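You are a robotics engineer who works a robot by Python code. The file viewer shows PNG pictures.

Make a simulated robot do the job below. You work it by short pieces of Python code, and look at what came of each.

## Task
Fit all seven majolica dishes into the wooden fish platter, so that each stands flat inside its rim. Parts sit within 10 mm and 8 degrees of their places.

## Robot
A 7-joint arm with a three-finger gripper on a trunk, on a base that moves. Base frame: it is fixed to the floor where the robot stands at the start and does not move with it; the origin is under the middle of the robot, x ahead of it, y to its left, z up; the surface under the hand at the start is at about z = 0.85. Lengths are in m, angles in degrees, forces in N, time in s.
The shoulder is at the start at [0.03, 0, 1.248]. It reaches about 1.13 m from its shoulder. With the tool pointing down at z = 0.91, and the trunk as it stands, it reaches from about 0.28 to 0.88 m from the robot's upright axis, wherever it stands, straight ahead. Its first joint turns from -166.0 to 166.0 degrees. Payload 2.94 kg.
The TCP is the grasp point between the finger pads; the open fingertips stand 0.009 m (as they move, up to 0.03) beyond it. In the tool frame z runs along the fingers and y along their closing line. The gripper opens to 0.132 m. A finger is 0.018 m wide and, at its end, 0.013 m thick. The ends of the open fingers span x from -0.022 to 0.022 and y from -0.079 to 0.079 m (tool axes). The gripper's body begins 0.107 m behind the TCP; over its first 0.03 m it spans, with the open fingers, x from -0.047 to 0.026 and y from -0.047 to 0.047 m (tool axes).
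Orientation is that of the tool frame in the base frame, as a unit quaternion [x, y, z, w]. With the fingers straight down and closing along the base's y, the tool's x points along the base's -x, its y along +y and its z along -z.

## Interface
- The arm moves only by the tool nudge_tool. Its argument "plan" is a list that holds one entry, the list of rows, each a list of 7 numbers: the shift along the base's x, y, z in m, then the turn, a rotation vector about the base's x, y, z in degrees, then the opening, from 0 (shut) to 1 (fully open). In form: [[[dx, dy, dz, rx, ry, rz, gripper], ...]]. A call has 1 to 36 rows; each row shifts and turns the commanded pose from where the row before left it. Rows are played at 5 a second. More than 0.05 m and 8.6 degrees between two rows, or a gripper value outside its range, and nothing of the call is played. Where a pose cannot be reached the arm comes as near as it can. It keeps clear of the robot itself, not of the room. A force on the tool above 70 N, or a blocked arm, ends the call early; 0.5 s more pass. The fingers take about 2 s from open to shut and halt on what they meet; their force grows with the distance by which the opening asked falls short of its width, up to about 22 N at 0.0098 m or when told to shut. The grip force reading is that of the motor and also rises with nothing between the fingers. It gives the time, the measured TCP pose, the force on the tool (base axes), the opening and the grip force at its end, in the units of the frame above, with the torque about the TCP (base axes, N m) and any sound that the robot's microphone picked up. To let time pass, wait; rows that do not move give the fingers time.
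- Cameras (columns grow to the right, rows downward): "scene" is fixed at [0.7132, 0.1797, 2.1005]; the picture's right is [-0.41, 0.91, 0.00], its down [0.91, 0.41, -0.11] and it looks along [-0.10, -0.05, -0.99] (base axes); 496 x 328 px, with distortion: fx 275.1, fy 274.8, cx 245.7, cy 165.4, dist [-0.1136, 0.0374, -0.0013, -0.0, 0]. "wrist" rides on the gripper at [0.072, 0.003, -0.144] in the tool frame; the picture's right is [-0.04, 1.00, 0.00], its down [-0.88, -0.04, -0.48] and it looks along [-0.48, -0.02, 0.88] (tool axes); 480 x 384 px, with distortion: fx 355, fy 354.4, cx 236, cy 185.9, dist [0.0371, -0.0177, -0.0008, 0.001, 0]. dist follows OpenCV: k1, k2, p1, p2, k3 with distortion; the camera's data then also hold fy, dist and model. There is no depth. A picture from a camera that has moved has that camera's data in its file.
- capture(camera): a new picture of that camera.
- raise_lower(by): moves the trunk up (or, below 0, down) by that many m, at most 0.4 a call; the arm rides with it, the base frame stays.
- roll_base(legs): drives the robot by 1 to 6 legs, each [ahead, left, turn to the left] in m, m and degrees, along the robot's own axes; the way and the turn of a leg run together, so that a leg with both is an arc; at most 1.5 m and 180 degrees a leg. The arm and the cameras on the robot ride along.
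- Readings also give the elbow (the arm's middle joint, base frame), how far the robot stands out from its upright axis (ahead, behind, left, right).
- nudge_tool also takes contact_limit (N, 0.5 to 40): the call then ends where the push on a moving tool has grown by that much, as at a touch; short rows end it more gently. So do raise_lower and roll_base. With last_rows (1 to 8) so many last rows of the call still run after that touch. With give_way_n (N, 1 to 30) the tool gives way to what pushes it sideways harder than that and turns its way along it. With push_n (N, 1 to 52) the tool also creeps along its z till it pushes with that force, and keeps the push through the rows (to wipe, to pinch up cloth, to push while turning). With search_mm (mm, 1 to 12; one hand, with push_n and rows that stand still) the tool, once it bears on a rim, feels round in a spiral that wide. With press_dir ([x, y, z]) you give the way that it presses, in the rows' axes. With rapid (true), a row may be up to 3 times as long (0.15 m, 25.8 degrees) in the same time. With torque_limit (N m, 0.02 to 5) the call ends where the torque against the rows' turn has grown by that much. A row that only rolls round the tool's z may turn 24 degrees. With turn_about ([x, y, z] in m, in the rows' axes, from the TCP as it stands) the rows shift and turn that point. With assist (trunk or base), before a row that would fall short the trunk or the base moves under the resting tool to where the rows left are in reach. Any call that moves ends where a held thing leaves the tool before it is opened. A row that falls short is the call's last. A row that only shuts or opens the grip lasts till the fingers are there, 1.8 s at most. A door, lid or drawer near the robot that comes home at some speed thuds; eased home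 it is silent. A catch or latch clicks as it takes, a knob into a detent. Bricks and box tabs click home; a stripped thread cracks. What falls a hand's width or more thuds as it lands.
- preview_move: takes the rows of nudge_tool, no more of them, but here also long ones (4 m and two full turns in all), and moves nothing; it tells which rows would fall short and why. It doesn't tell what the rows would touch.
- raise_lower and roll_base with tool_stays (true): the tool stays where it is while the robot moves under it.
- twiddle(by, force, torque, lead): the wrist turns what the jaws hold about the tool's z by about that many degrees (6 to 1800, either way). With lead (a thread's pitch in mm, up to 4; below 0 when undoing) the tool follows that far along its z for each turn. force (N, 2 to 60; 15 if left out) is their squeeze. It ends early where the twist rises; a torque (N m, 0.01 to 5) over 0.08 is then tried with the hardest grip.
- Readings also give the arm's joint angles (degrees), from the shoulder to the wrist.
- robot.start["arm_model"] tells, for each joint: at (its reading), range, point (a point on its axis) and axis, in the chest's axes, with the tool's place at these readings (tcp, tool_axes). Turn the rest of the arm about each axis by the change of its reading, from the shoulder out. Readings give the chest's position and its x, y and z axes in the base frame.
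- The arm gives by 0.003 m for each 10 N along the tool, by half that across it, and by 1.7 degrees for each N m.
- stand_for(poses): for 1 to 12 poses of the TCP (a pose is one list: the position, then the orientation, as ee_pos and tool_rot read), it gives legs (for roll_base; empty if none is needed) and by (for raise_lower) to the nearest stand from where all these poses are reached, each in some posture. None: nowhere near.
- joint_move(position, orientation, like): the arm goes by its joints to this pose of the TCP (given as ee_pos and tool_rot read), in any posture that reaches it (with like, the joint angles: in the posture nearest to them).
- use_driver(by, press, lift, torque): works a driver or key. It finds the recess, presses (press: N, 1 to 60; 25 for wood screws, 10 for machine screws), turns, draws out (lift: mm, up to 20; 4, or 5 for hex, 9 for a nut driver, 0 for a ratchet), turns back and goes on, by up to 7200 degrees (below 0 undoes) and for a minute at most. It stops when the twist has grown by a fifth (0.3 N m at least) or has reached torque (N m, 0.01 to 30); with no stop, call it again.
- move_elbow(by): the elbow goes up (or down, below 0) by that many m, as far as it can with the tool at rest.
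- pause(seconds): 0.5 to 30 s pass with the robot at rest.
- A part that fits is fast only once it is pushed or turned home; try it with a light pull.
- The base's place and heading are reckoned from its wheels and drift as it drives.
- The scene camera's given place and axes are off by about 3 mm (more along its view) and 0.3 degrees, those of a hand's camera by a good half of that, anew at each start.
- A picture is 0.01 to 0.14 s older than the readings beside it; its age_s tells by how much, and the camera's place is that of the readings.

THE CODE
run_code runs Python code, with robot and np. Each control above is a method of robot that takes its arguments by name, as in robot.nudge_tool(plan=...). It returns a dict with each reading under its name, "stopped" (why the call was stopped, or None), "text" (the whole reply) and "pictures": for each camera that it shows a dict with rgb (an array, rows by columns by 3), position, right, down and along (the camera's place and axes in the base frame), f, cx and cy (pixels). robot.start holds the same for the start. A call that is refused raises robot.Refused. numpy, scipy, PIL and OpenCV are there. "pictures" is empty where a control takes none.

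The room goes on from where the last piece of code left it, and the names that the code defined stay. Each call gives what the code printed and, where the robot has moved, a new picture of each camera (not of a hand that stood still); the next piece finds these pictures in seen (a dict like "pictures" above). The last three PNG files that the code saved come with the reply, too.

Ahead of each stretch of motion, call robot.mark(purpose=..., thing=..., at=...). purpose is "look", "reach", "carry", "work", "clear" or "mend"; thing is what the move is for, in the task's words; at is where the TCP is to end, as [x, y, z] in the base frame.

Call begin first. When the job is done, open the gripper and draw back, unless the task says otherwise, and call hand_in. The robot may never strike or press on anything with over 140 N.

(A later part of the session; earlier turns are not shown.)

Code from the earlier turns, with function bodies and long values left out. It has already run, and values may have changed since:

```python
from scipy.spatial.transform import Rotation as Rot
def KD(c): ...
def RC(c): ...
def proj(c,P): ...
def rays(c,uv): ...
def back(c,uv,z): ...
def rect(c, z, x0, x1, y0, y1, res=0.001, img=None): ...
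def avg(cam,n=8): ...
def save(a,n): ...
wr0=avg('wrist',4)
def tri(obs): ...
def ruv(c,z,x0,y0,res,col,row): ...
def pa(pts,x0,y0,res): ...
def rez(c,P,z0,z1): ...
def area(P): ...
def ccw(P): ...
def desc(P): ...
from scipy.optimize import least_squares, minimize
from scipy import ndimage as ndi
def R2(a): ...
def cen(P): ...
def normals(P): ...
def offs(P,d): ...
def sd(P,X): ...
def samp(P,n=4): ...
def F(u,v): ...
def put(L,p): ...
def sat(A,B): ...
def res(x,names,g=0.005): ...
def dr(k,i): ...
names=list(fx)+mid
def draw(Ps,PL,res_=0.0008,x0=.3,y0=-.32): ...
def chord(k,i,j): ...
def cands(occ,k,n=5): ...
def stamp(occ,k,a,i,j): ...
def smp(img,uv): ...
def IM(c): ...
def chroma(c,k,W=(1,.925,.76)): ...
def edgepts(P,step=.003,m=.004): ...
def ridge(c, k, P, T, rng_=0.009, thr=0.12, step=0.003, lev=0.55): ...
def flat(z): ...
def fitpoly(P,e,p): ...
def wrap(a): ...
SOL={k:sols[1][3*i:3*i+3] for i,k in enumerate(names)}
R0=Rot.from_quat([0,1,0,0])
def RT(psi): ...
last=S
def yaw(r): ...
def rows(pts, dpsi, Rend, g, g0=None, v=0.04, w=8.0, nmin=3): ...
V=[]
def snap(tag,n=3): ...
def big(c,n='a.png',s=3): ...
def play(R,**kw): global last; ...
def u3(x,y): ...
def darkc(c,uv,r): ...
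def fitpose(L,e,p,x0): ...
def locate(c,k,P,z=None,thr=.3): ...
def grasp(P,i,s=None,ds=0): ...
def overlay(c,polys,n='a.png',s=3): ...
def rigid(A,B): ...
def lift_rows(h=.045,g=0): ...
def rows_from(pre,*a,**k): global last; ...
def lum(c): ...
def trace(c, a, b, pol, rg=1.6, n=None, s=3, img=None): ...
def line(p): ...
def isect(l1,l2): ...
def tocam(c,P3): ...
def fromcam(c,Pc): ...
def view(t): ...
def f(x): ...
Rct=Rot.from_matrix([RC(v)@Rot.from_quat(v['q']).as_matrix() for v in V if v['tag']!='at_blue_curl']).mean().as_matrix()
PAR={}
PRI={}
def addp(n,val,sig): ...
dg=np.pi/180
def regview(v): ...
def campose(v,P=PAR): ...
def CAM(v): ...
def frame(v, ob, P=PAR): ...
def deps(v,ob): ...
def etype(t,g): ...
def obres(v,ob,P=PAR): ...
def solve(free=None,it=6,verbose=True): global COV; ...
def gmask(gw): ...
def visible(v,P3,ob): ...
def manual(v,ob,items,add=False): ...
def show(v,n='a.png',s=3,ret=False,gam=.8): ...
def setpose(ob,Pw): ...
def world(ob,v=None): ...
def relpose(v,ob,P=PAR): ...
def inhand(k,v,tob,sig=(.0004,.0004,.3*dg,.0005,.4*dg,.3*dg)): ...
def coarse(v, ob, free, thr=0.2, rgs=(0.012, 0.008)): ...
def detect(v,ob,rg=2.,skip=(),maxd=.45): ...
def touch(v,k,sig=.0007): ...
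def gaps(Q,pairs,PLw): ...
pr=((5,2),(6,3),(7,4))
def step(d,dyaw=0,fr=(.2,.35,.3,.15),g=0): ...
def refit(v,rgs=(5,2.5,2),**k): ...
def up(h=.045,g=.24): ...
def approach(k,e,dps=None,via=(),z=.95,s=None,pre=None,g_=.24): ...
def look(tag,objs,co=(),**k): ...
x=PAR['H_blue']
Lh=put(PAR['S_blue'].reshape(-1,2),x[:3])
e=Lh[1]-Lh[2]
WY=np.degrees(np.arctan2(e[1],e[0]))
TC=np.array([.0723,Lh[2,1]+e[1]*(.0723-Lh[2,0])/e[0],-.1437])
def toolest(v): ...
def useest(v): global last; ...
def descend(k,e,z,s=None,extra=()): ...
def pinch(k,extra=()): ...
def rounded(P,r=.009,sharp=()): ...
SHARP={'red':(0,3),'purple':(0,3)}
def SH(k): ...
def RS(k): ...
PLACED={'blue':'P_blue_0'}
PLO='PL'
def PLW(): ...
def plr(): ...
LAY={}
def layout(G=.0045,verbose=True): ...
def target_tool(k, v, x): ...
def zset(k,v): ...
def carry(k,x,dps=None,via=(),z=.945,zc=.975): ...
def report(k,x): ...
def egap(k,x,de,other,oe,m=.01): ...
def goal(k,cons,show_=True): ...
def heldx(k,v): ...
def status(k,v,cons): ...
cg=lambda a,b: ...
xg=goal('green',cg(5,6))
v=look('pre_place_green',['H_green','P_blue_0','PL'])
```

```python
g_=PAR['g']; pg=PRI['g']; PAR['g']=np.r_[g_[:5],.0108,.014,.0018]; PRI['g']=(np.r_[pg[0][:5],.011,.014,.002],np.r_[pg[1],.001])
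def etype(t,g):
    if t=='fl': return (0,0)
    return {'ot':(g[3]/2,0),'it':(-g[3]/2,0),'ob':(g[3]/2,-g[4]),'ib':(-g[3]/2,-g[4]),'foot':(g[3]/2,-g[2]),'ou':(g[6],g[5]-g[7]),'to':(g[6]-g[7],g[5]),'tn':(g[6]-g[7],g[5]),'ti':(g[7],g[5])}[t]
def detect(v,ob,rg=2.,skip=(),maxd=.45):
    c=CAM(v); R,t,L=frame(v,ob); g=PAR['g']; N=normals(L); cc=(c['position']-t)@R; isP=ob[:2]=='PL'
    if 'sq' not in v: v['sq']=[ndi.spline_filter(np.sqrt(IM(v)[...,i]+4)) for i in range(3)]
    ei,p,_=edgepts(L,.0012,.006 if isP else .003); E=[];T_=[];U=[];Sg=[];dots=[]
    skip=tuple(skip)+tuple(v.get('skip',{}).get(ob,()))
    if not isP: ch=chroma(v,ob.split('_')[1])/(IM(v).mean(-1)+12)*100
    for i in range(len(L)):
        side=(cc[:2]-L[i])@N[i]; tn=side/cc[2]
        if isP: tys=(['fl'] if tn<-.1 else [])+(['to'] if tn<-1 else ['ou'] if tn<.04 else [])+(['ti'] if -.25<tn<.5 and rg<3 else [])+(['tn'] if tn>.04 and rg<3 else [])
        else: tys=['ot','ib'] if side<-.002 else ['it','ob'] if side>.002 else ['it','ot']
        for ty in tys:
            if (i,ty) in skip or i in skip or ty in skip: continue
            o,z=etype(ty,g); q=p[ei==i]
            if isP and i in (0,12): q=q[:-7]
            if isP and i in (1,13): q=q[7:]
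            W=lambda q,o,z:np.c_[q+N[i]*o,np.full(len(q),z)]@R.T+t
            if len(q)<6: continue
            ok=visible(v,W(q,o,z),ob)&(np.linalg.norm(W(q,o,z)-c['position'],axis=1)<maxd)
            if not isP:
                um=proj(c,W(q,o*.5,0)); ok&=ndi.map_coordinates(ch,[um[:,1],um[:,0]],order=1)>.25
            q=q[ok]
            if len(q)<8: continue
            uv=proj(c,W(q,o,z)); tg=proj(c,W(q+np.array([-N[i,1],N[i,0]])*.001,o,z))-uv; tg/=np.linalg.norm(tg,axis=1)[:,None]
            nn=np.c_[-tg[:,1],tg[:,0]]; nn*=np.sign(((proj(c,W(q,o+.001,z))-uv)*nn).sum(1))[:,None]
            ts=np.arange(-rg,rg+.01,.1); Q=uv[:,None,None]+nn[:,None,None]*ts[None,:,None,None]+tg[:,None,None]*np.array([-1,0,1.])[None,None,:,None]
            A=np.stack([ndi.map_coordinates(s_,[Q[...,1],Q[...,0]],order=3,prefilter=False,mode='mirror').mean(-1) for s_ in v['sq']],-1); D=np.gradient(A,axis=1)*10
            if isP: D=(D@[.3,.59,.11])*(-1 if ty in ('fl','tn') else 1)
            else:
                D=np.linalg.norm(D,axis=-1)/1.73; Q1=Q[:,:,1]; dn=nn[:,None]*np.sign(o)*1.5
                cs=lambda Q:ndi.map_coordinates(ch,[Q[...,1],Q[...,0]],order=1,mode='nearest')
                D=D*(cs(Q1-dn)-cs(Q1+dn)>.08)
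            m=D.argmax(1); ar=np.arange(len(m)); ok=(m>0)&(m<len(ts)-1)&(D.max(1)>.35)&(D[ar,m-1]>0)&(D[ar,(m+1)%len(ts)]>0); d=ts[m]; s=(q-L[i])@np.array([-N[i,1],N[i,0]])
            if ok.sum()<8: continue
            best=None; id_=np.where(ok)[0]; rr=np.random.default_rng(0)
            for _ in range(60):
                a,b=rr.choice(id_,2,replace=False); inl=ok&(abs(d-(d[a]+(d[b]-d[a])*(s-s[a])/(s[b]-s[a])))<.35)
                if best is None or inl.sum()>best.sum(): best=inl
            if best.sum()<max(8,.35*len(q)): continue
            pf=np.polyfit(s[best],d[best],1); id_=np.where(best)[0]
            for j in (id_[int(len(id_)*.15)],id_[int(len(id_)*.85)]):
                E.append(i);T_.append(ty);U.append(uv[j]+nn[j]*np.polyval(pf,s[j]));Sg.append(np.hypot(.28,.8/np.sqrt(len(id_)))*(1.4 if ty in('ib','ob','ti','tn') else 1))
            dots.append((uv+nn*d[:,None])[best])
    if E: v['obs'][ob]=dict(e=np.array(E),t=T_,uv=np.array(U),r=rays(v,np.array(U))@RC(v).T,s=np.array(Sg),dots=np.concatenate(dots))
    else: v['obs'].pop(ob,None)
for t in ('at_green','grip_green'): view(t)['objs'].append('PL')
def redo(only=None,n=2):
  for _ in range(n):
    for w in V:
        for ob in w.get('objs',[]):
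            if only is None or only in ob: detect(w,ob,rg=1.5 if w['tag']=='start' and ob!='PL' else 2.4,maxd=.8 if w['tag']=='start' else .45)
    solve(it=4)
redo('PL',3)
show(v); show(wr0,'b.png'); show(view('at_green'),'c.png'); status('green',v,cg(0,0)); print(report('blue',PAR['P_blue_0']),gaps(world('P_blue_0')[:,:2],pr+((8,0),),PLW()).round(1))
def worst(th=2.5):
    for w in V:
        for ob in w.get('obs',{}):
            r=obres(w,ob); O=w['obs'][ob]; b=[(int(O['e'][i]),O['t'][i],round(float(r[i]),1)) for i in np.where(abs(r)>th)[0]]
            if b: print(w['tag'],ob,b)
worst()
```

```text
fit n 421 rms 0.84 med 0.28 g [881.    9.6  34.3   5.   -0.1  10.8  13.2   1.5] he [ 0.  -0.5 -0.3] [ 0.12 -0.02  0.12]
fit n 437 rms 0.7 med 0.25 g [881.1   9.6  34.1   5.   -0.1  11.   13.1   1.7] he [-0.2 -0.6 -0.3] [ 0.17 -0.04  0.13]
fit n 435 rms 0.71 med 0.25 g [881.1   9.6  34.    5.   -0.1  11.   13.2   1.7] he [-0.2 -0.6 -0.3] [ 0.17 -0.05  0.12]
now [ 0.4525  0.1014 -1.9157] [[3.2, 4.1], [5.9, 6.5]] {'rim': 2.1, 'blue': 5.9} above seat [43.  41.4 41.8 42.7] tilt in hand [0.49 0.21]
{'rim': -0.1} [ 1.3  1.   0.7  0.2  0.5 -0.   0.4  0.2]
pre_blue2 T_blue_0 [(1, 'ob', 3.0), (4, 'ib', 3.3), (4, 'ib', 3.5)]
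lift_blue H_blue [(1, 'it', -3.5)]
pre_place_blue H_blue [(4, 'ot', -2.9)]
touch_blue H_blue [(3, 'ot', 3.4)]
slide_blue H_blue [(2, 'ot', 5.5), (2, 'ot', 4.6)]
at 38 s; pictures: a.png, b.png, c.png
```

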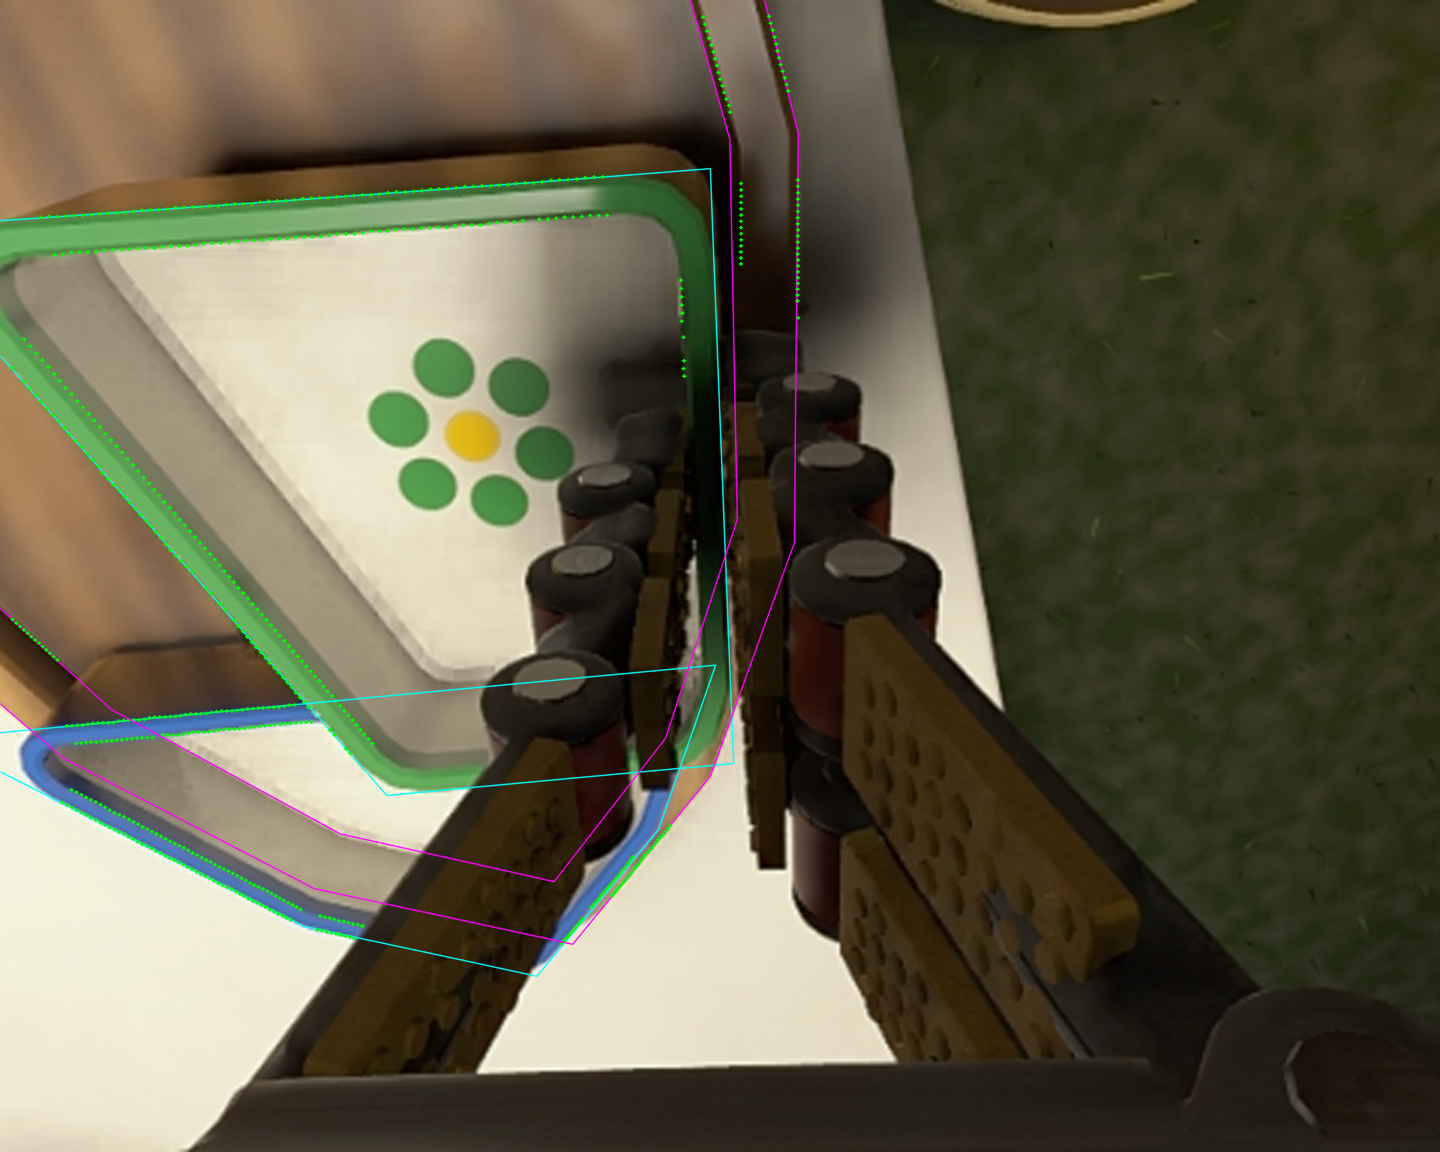

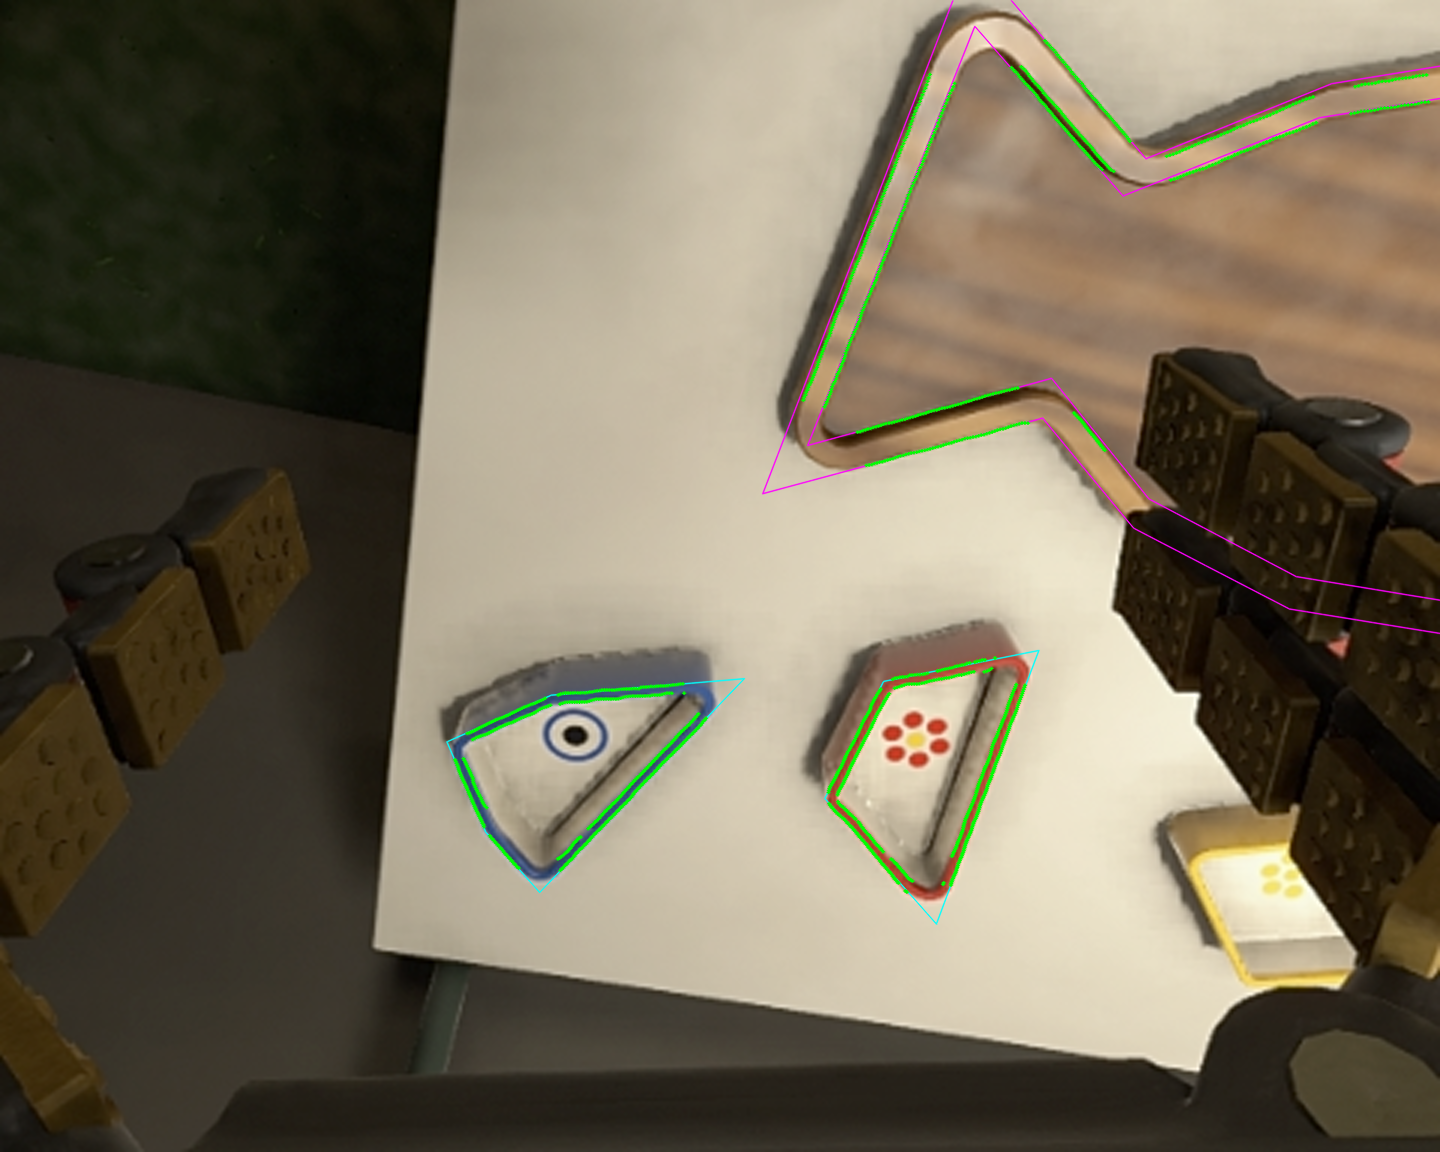

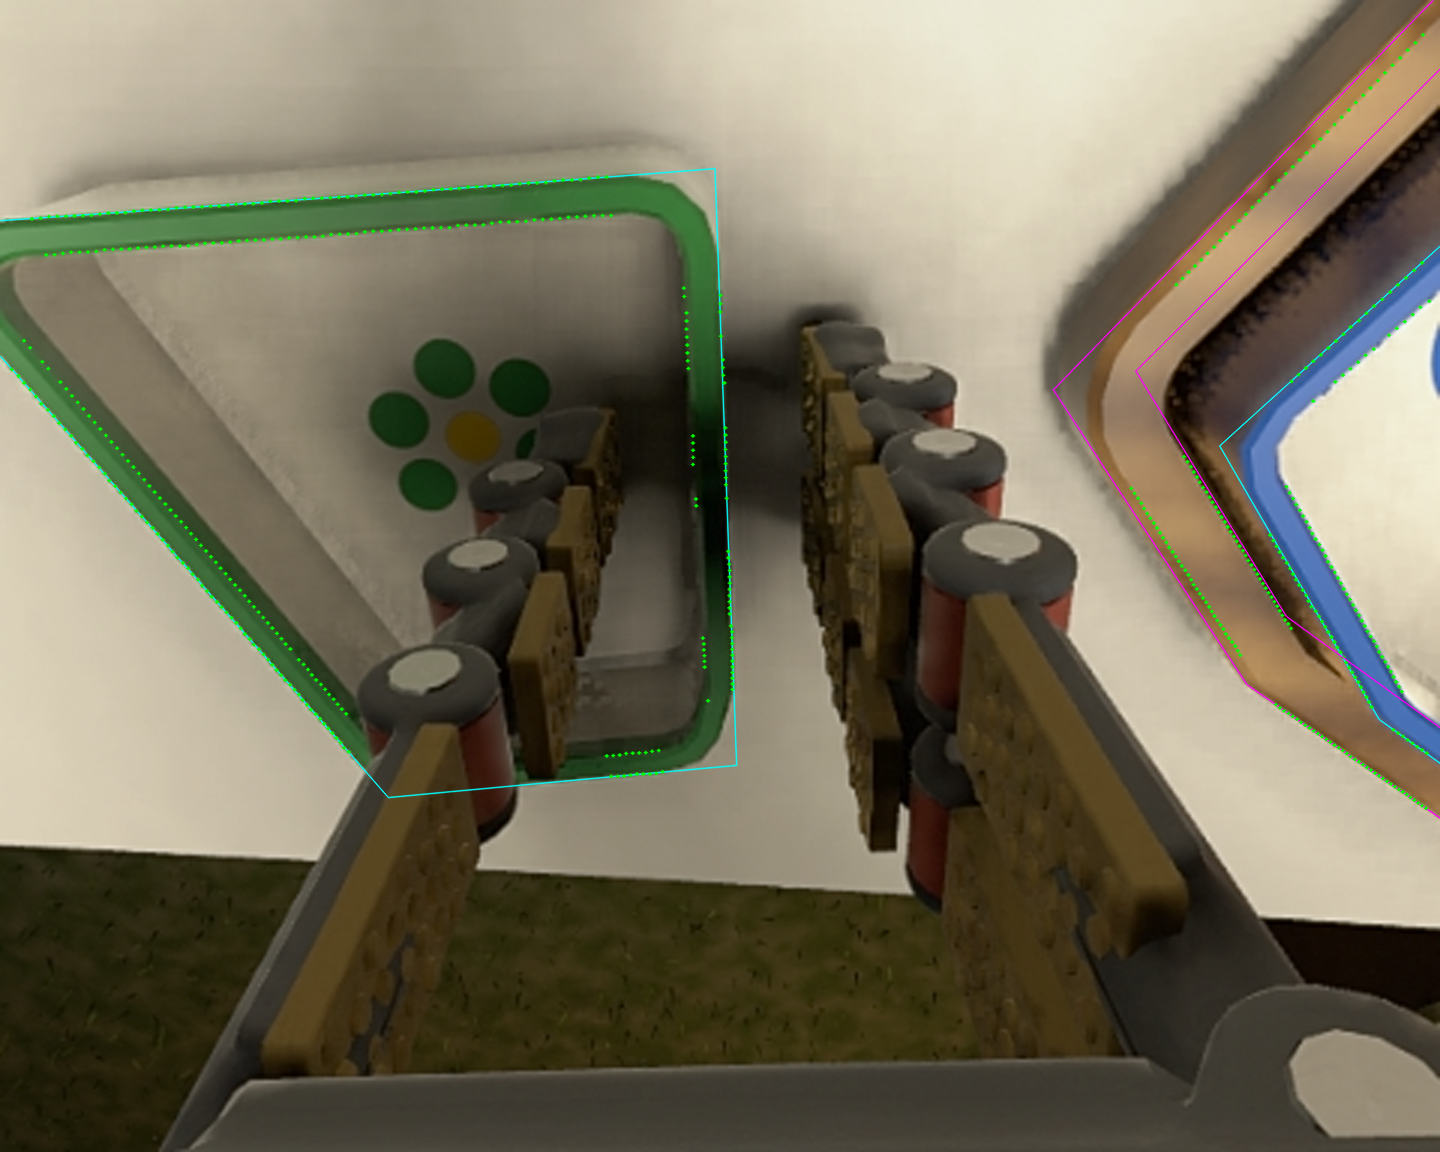

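```python
def moveheld(k,x,above,first=0.,lim=3,level=True,**kw):
    v=V[-1]; R,t,_=frame(v,'H_'+k); p,_,_=toolest(v); Rd=np.eye(3); Rd[:2,:2]=R2(x[2]); dR=Rd@R.T
    if not level: dR=Rot.from_rotvec(Rot.from_matrix(dR).as_rotvec()*[0,0,1]).as_matrix()
    td=np.r_[x[:2],PAR['g'][0]+PAR['g'][1]+above]; d=td+dR@(p-t)-p; rv=Rot.from_matrix(dR).as_rotvec(degrees=True)
    print('move',(d*1000).round(1),rv.round(2))
    if first>0 and -d[2]>first:
        n1=max(2,int(np.ceil(np.hypot(first,np.linalg.norm(d[:2]))/.005))); n2=int(np.ceil((-d[2]-first)/.0048))
        R_=[[d[0]/n1,d[1]/n1,-first/n1,*(rv/n1),0]]*n1+[[0,0,(d[2]+first)/n2,0,0,0,0]]*n2
    else:
        n=max(2,int(np.ceil(np.linalg.norm(d)/.002))); R_=[[*(d/n),*(rv/n),0]]*n
    return play([[float(a) for a in r] for r in R_],contact_limit=lim,**kw)
moveheld('green',goal('green',cg(4,4)),.003,first=.006)
v=look('low_green',['H_green','P_blue_0','PL']); status('green',v,cg(0,0))
```

```text
goal [0.4538 0.1032 4.3558] [[4.0, 4.0], [3.9, 4.1]] {'rim': 2.1, 'blue': 3.9}
move [  1.4   2.3 -39.8] [-0.23 -0.81 -0.67]
10 rows; None {'time': 40.0, 'ee_pos': [0.4144, 0.1235, 0.904], 'tool_rot': [-0.51, 0.86, -0.003, 0.002], 'ft_force': [1.3, 0.1, -2.0], 'wrist_torque': [0.04, 0.08, -0.02], 'grip_width': 0.0048, 'grasp_force': 21.1, 'joint angles': [-17.9, 12.7, 40.8, 112.0, -1.0, 13.9, -42.4]} yaw 61.34
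["joints allow a turn about the tool's z of: [210.0, -130.0]"]
fit n 471 rms 0.7 med 0.26 g [881.2   9.7  33.9   5.   -0.   10.9  13.2   1.7] he [-0.1 -0.9 -0.5] [ 0.19 -0.03  0.09]
low_green corr [-0.7 -0.3 -0.3] [-0.07 -0.   -0.07] {'H_green': (10, 0.3), 'P_blue_0': (16, 2.4), 'PL': (10, 0.9)}
now [ 0.453   0.1016 -1.9378] [[4.3, 3.3], [5.9, 5.6]] {'rim': 2.9, 'blue': 5.7} above seat [2.6 2.4 2.3 2.4] tilt in hand [0.52 0.26]
at 40 s; pictures: scene, wrist, a.png
```

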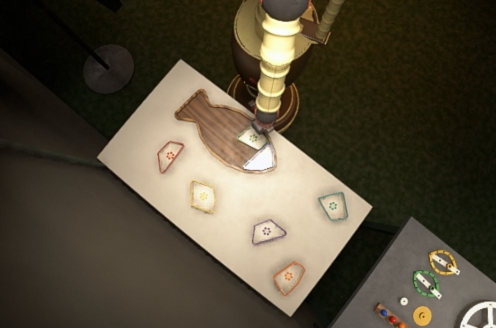

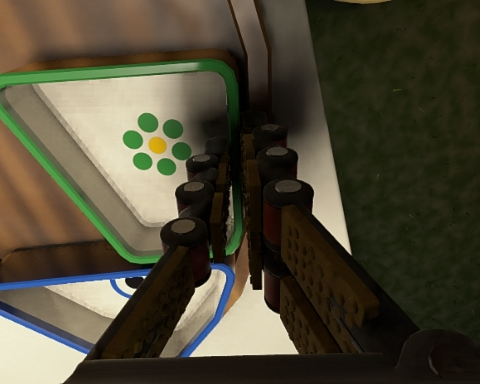

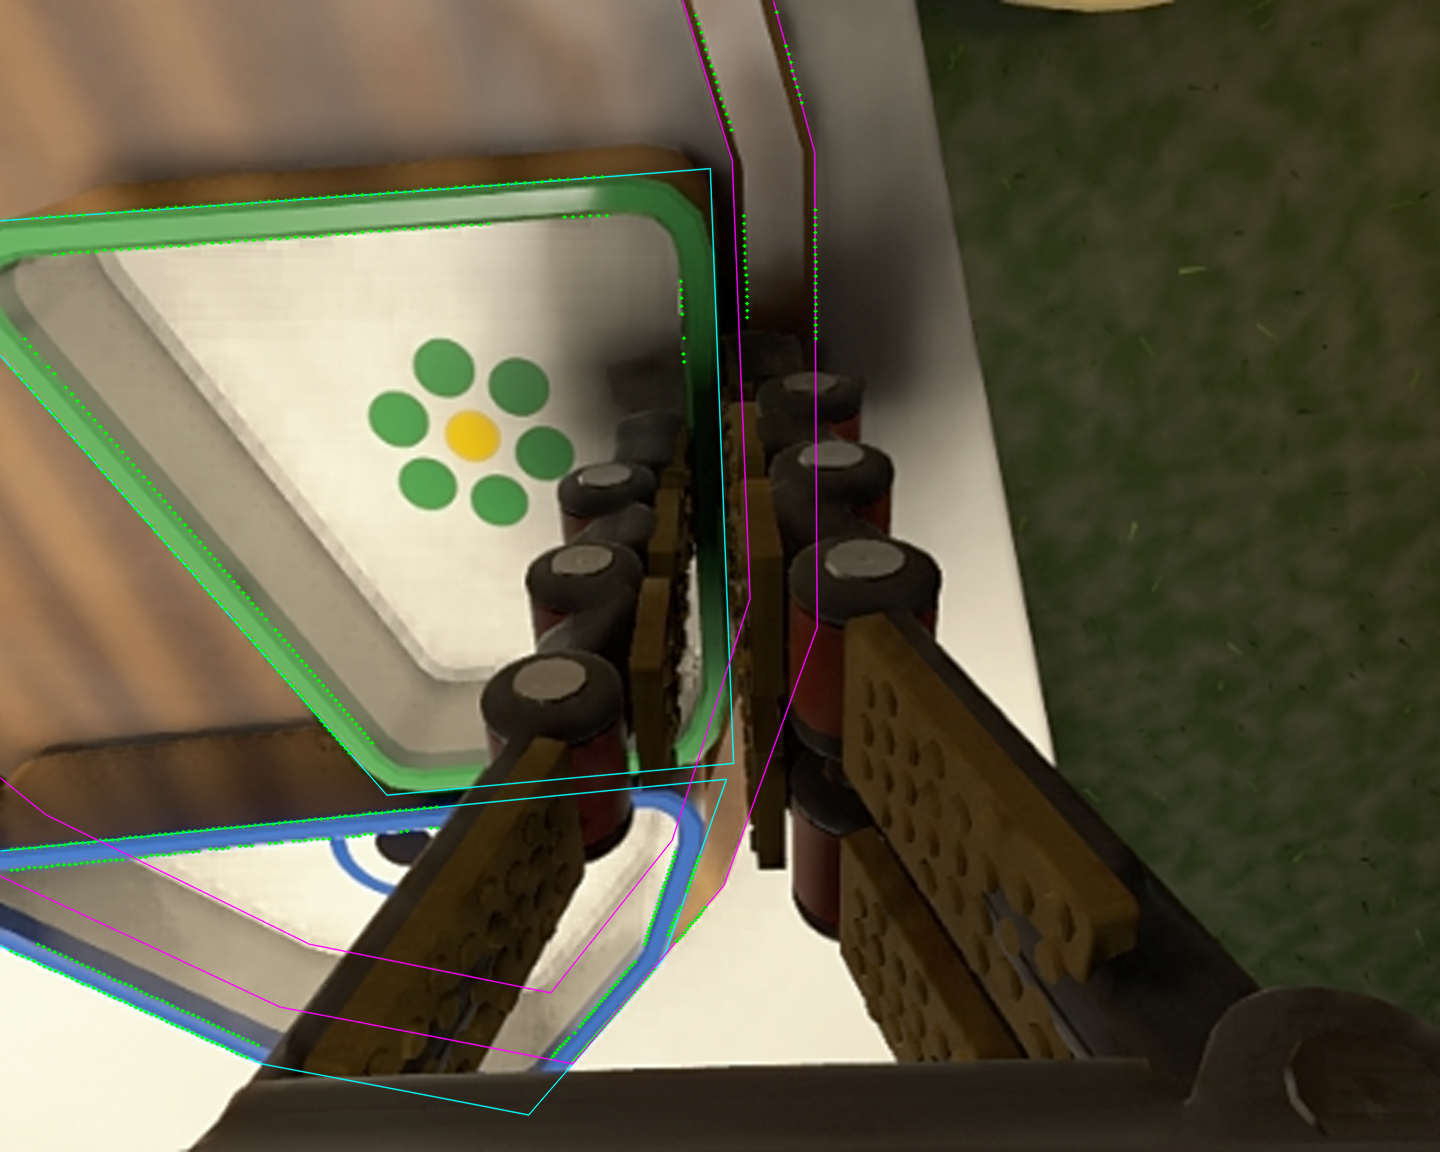

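```python
moveheld('green',goal('green',cg(.8,3.)),.0003,level=False)
v=look('set_green',['H_green','P_blue_0','PL']); status('green',v,cg(0,0))
```

```text
goal [0.4516 0.1053 4.3565] [[0.8, 0.8], [2.9, 3.1]] {'rim': -1.2, 'blue': 2.9}
move [-1.6  3.3 -2.1] [0.   0.   0.64]
3 rows; None {'time': 41.1, 'ee_pos': [0.4122, 0.1269, 0.9037], 'tool_rot': [-0.514, 0.858, -0.006, 0.001], 'ft_force': [0.5, -0.4, -2.5], 'wrist_torque': [0.07, 0.06, -0.03], 'grip_width': 0.0048, 'grasp_force': 21.0, 'joint angles': [-18.6, 12.8, 40.9, 111.9, -2.8, 13.8, -40.4]} yaw 61.85
["joints allow a turn about the tool's z of: [210.0, -130.0]"]
fit n 507 rms 0.69 med 0.25 g [881.2   9.7  33.9   5.   -0.   10.9  13.2   1.7] he [-0.1 -0.9 -0.5] [ 0.2  -0.02  0.09]
set_green corr [-0.2  0.2 -0.3] [-0.07  0.   -0.02] {'H_green': (10, 0.5), 'P_blue_0': (16, 1.2), 'PL': (10, 0.8)}
now [ 0.4519  0.1049 -1.9288] [[1.4, 1.0], [3.2, 3.3]] {'rim': -0.6, 'blue': 3.2} above seat [1.2 1.4 0.4 0.3] tilt in hand [0.55 0.28]
at 41 s; pictures: scene, wrist, a.png
```

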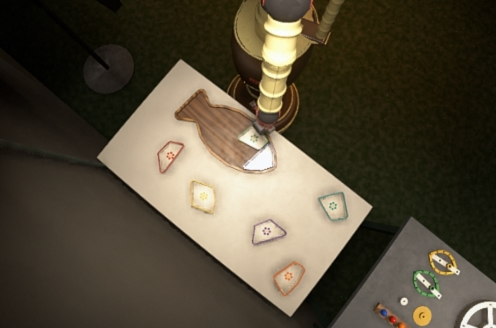

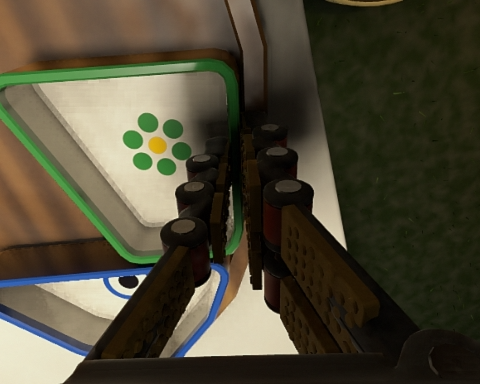

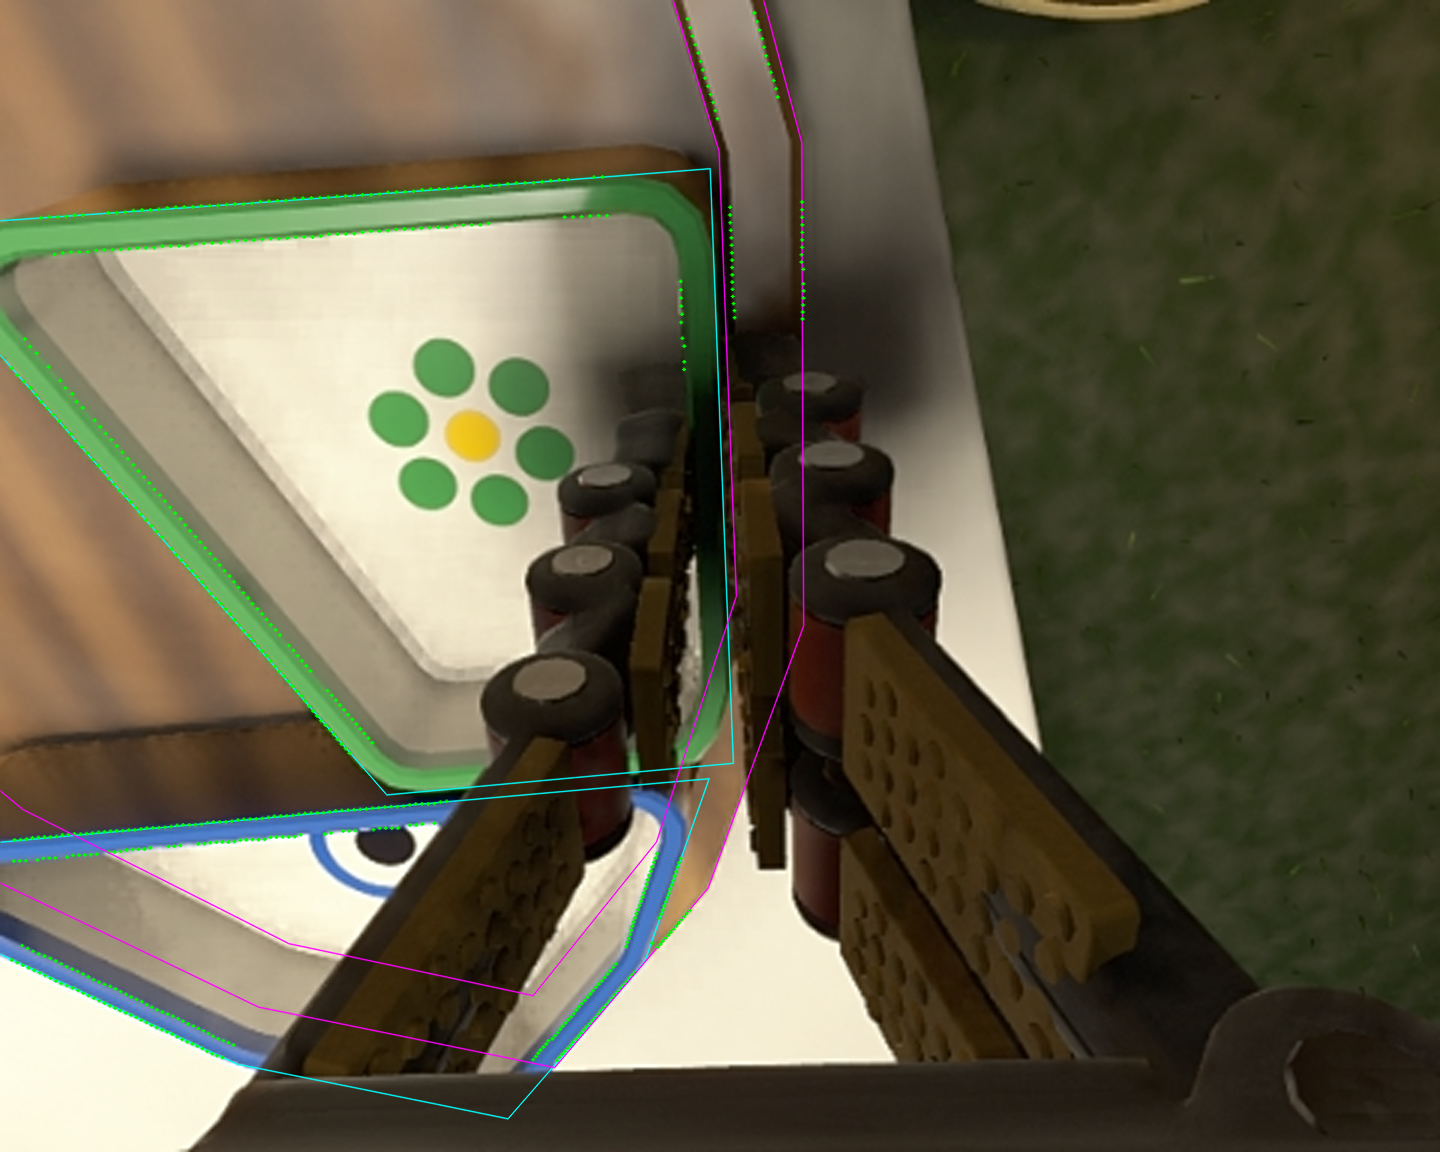

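```python
def seat(k,dxy=(0,0),dz=.003):
    n=int(np.ceil(dz/.0008)); play([[dxy[0]/2*(i<2),dxy[1]/2*(i<2),-dz/n,0,0,0,0] for i in range(n)],contact_limit=2)
def release(k,g_=.24):
    x=heldx(k,V[-1]); p=last['ee_pos']; robot.mark(purpose='clear',thing=k+' majolica dish',at=[float(p[0]),float(p[1]),.95])
    play([[0,0,0,0,0,0,g_]]); ob='P_'+k+'_0'; setpose(ob,put(SH(k),x)); PLACED[k]=ob
    v=look('rel_'+k,list(PLACED.values())+[PLO]); print(k,PAR[ob].round(4),report(k,PAR[ob])); return v
seat('green',(-.0003,.0002))
v=release('green'); print([egap('green',PAR['P_green_0'],*c[:3]).round(1) for c in cg(0,0)])
```

```text
4 rows; stopped in row 4: the force on the tool changed by as much as was asked; the commanded pose now lies on the row's line, as far along as the tool got {'time': 42.4, 'ee_pos': [0.4136, 0.127, 0.9028], 'tool_rot': [-0.513, 0.858, -0.006, 0.002], 'ft_force': [-0.3, 0.3, -1.3], 'wrist_torque': [0.13, -0.02, 0.04], 'grip_width': 0.0048, 'grasp_force': 21.7, 'joint angles': [-18.7, 12.9, 41.0, 111.9, -2.8, 13.6, -40.5]} yaw 61.75
["joints allow a turn about the tool's z of: [210.0, -130.0]", "stopped in row 4: the force on the tool changed by as much as was asked; the commanded pose now lies on the row's line, as far along as the tool got"]
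1 rows; None {'time': 43.4, 'ee_pos': [0.4132, 0.1268, 0.9027], 'tool_rot': [-0.515, 0.857, -0.007, 0.001], 'ft_force': [-0.5, 0.3, 0.6], 'wrist_torque': [0.01, 0.0, -0.04], 'grip_width': 0.0322, 'grasp_force': 0.1, 'joint angles': [-18.7, 12.9, 41.0, 111.9, -2.9, 13.6, -40.3]} yaw 62.01
['mean force: [-0.01, 0.15, -0.58]', "joints allow a turn about the tool's z of: [210.0, -130.0]"]
fit n 551 rms 0.7 med 0.26 g [881.2   9.9  33.9   5.    0.   10.9  13.2   1.7] he [ 0.  -1.1 -0.7] [ 0.21 -0.01  0.06]
rel_green corr [-1.  -0.3 -0.4] [-0.13 -0.03 -0.13] {'P_blue_0': (16, 3.1), 'P_green_0': (16, 0.6), 'PL': (12, 1.1)}
green [ 0.4509  0.104  -1.9278] {'rim': -0.8, 'blue': 4.4}
[array([0.6, 0.4]), array([4.4, 4.5])]
at 43 s; pictures: scene, wrist, a.png
```

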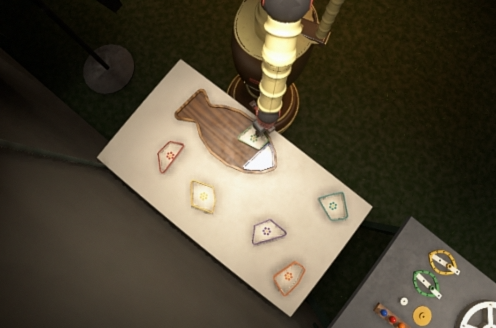

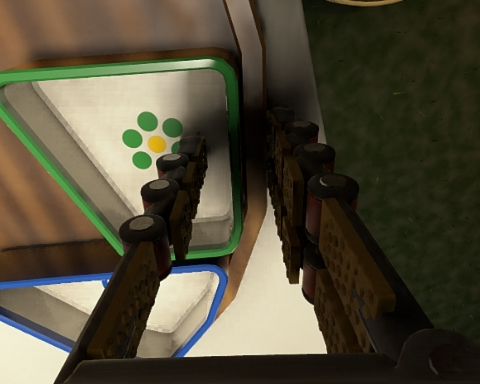

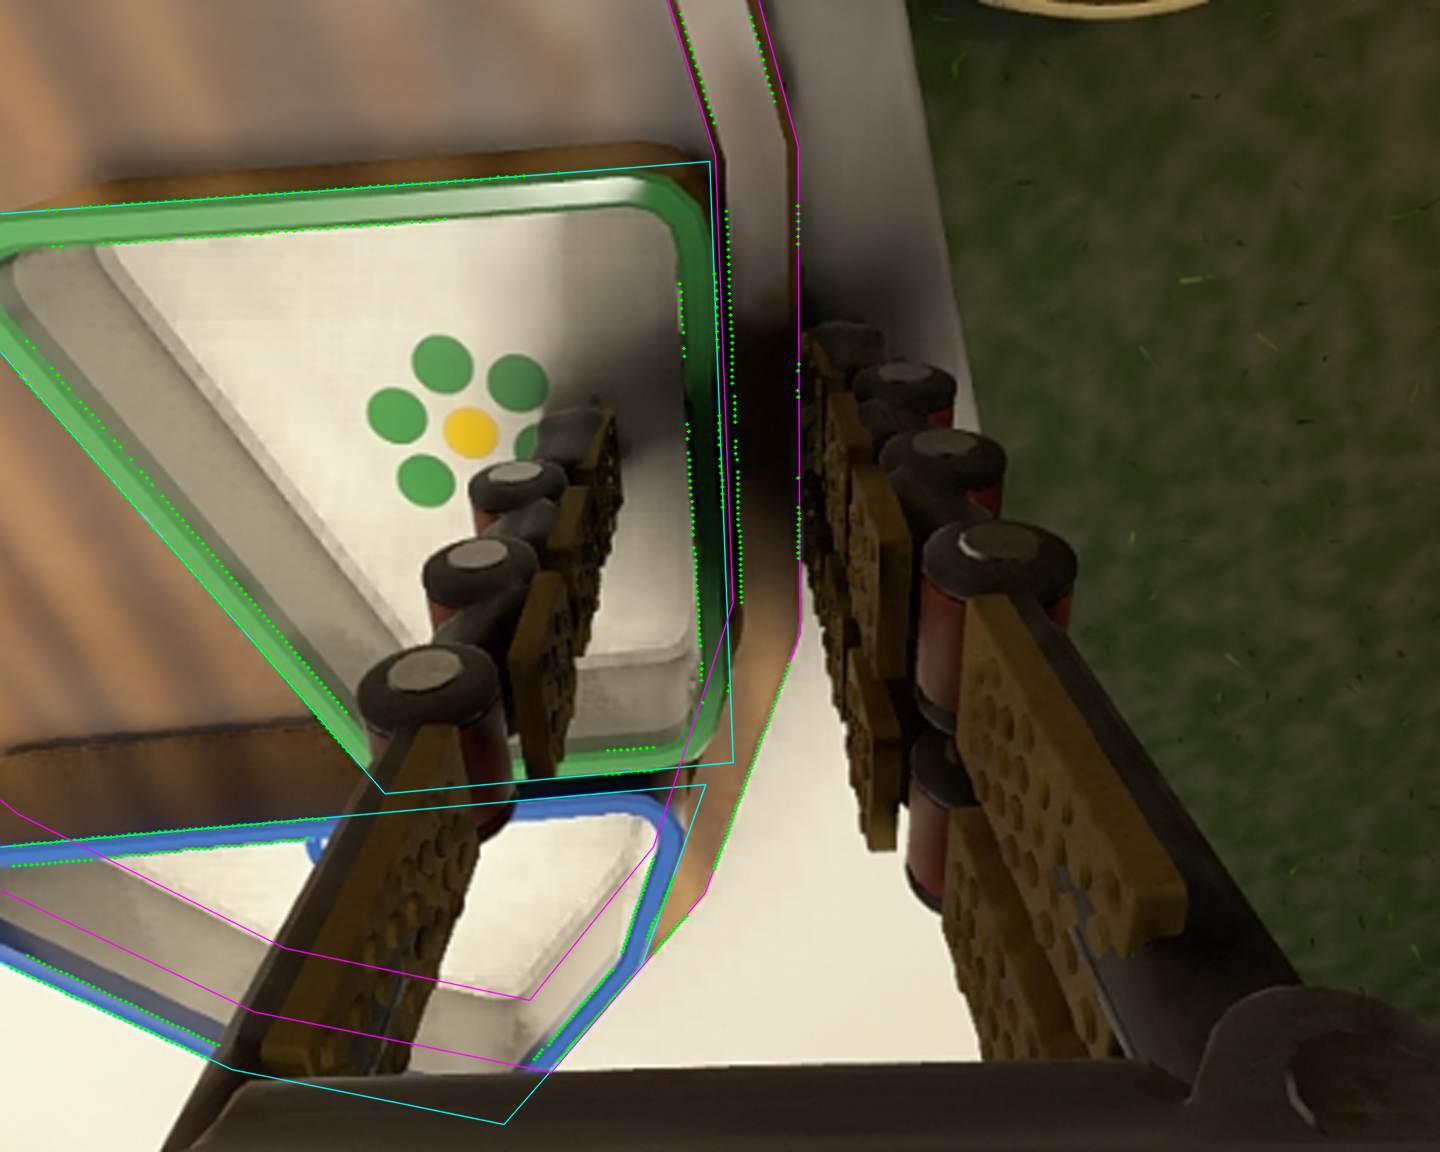

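```python
approach('yellow',3,via=[[.47,.10,.975],[.66,.01,.975]],z=.955)
v=look('pre_yellow',['T_yellow_0','P_blue_0','P_green_0','PL'],co=['T_yellow_0'])
print(*desc(world('T_yellow_0')[:,:2]),grasp(world('T_yellow_0')[:,:2],3),PAR['T_yellow_0']-PRI['T_yellow_0'][0])
```

```text
16 rows; None {'time': 47.0, 'ee_pos': [0.7338, 0.0015, 0.9555], 'tool_rot': [0.745, -0.667, -0.002, 0.002], 'ft_force': [0.0, -0.6, -0.3], 'wrist_torque': [0.0, 0.01, 0.01], 'grip_width': 0.0322, 'grasp_force': 0.1, 'joint angles': [0.1, 41.5, 21.5, 70.0, 0.3, 46.9, -96.7]} yaw 96.32
["joints allow a turn about the tool's z of: [270.0, -70.0]"]
fit n 575 rms 0.73 med 0.26 g [881.3   9.9  33.9   4.9   0.   10.9  13.2   1.7] he [-0.1 -1.  -0.5] [ 0.18 -0.02  0.1 ]
pre_yellow corr [-0.1 -0.6 -0.1] [-0.13  0.    0.07] {'T_yellow_0': (16, 3.1), 'P_blue_0': (4, 0.3), 'PL': (4, 0.3)}
len [ 99.1  56.7  59.3 105.1 112.6] dir [  93.4 -165.3 -148.4  -84.1   27. ] ang at vertex [113.6  78.7 163.2 115.7  68.9] area 11353 (array([ 0.73044093, -0.00126277]), np.float64(95.91366774653352)) [-0.0030511  -0.00111807 -0.005737  ]
at 47 s; pictures: scene, wrist, a.png
```

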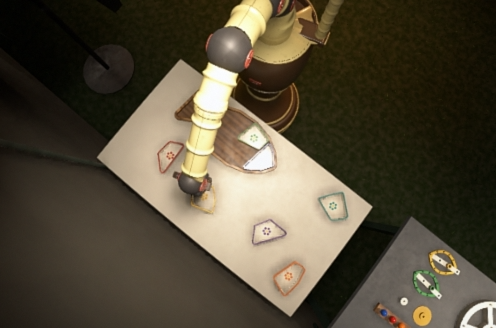

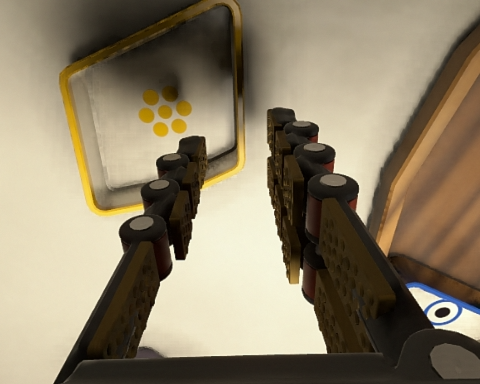

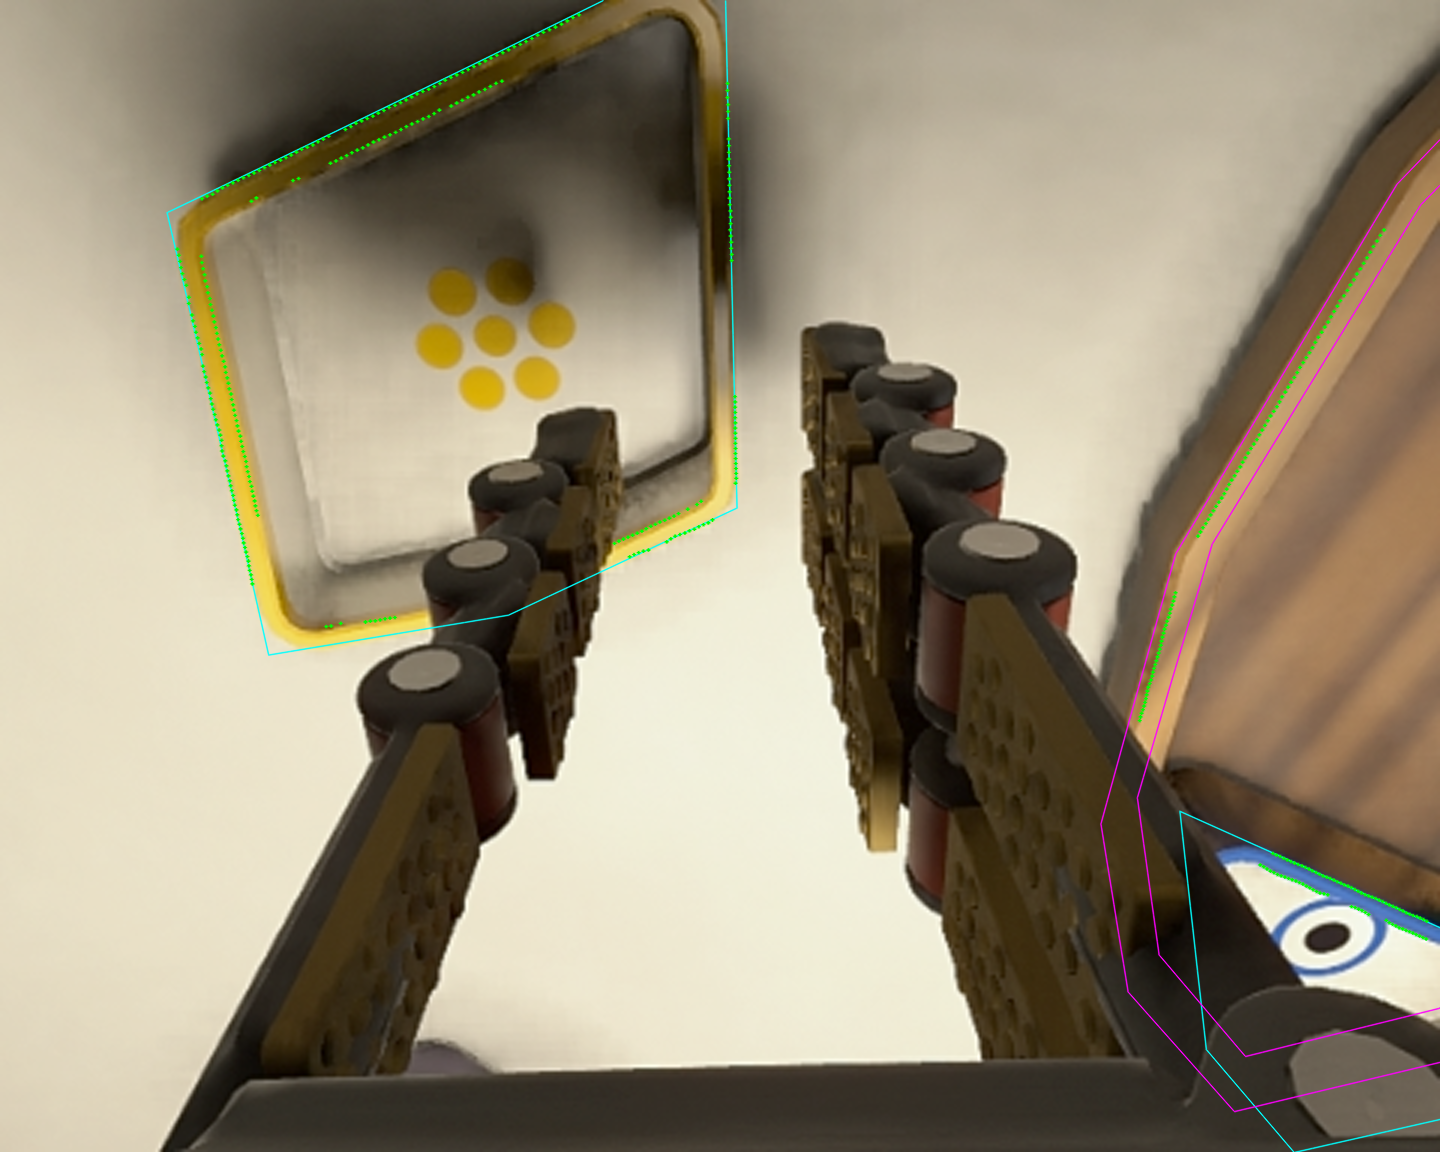

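```python
useest(v); P=world('T_yellow_0')[:,:2]; g,ps=grasp(P,2,.030); print(g,ps,(cen(P)-g)@R2(np.radians(ps)))
robot.mark(purpose='reach',thing='yellow majolica dish',at=[float(g[0]),float(g[1]),.891])
play(rows([[*g,.93]],wrap(ps-yaw(last)),RT(ps),.24))
v=look('pre_yellow2',['T_yellow_0'],co=[])
print(*desc(world('T_yellow_0')[:,:2]),grasp(world('T_yellow_0')[:,:2],2))
```

```text
[0.75216771 0.04532379] 31.590027278791695 [ 0.00487933 -0.05127764]
11 rows; None {'time': 50.2, 'ee_pos': [0.7518, 0.0446, 0.9305], 'tool_rot': [-0.275, 0.961, -0.002, 0.0], 'ft_force': [1.0, -0.3, 0.5], 'wrist_torque': [0.01, -0.01, 0.03], 'grip_width': 0.0322, 'grasp_force': 0.0, 'joint angles': [-3.5, 46.1, 20.8, 65.6, -0.3, 47.0, -28.2]} yaw 31.94
["joints allow a turn about the tool's z of: [200.0, -140.0]"]
fit n 595 rms 0.76 med 0.27 g [881.2   9.9  33.9   4.9   0.   10.9  13.2   1.7] he [ 0.1 -1.2 -0.7] [ 0.18 -0.    0.08]
pre_yellow2 corr [-0.5  0.4  0.3] [-0.02 -0.01 -0.02] {'T_yellow_0': (20, 3.7)}
len [100.   58.4  57.8 105.2 112.8] dir [  93.3 -163.7 -148.7  -84.2   27. ] ang at vertex [113.7  77.  165.  115.5  68.8] area 11365 (array([0.75646626, 0.04704496]), np.float64(31.307192864878175))
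at 50 s; pictures: scene, wrist, a.png
```

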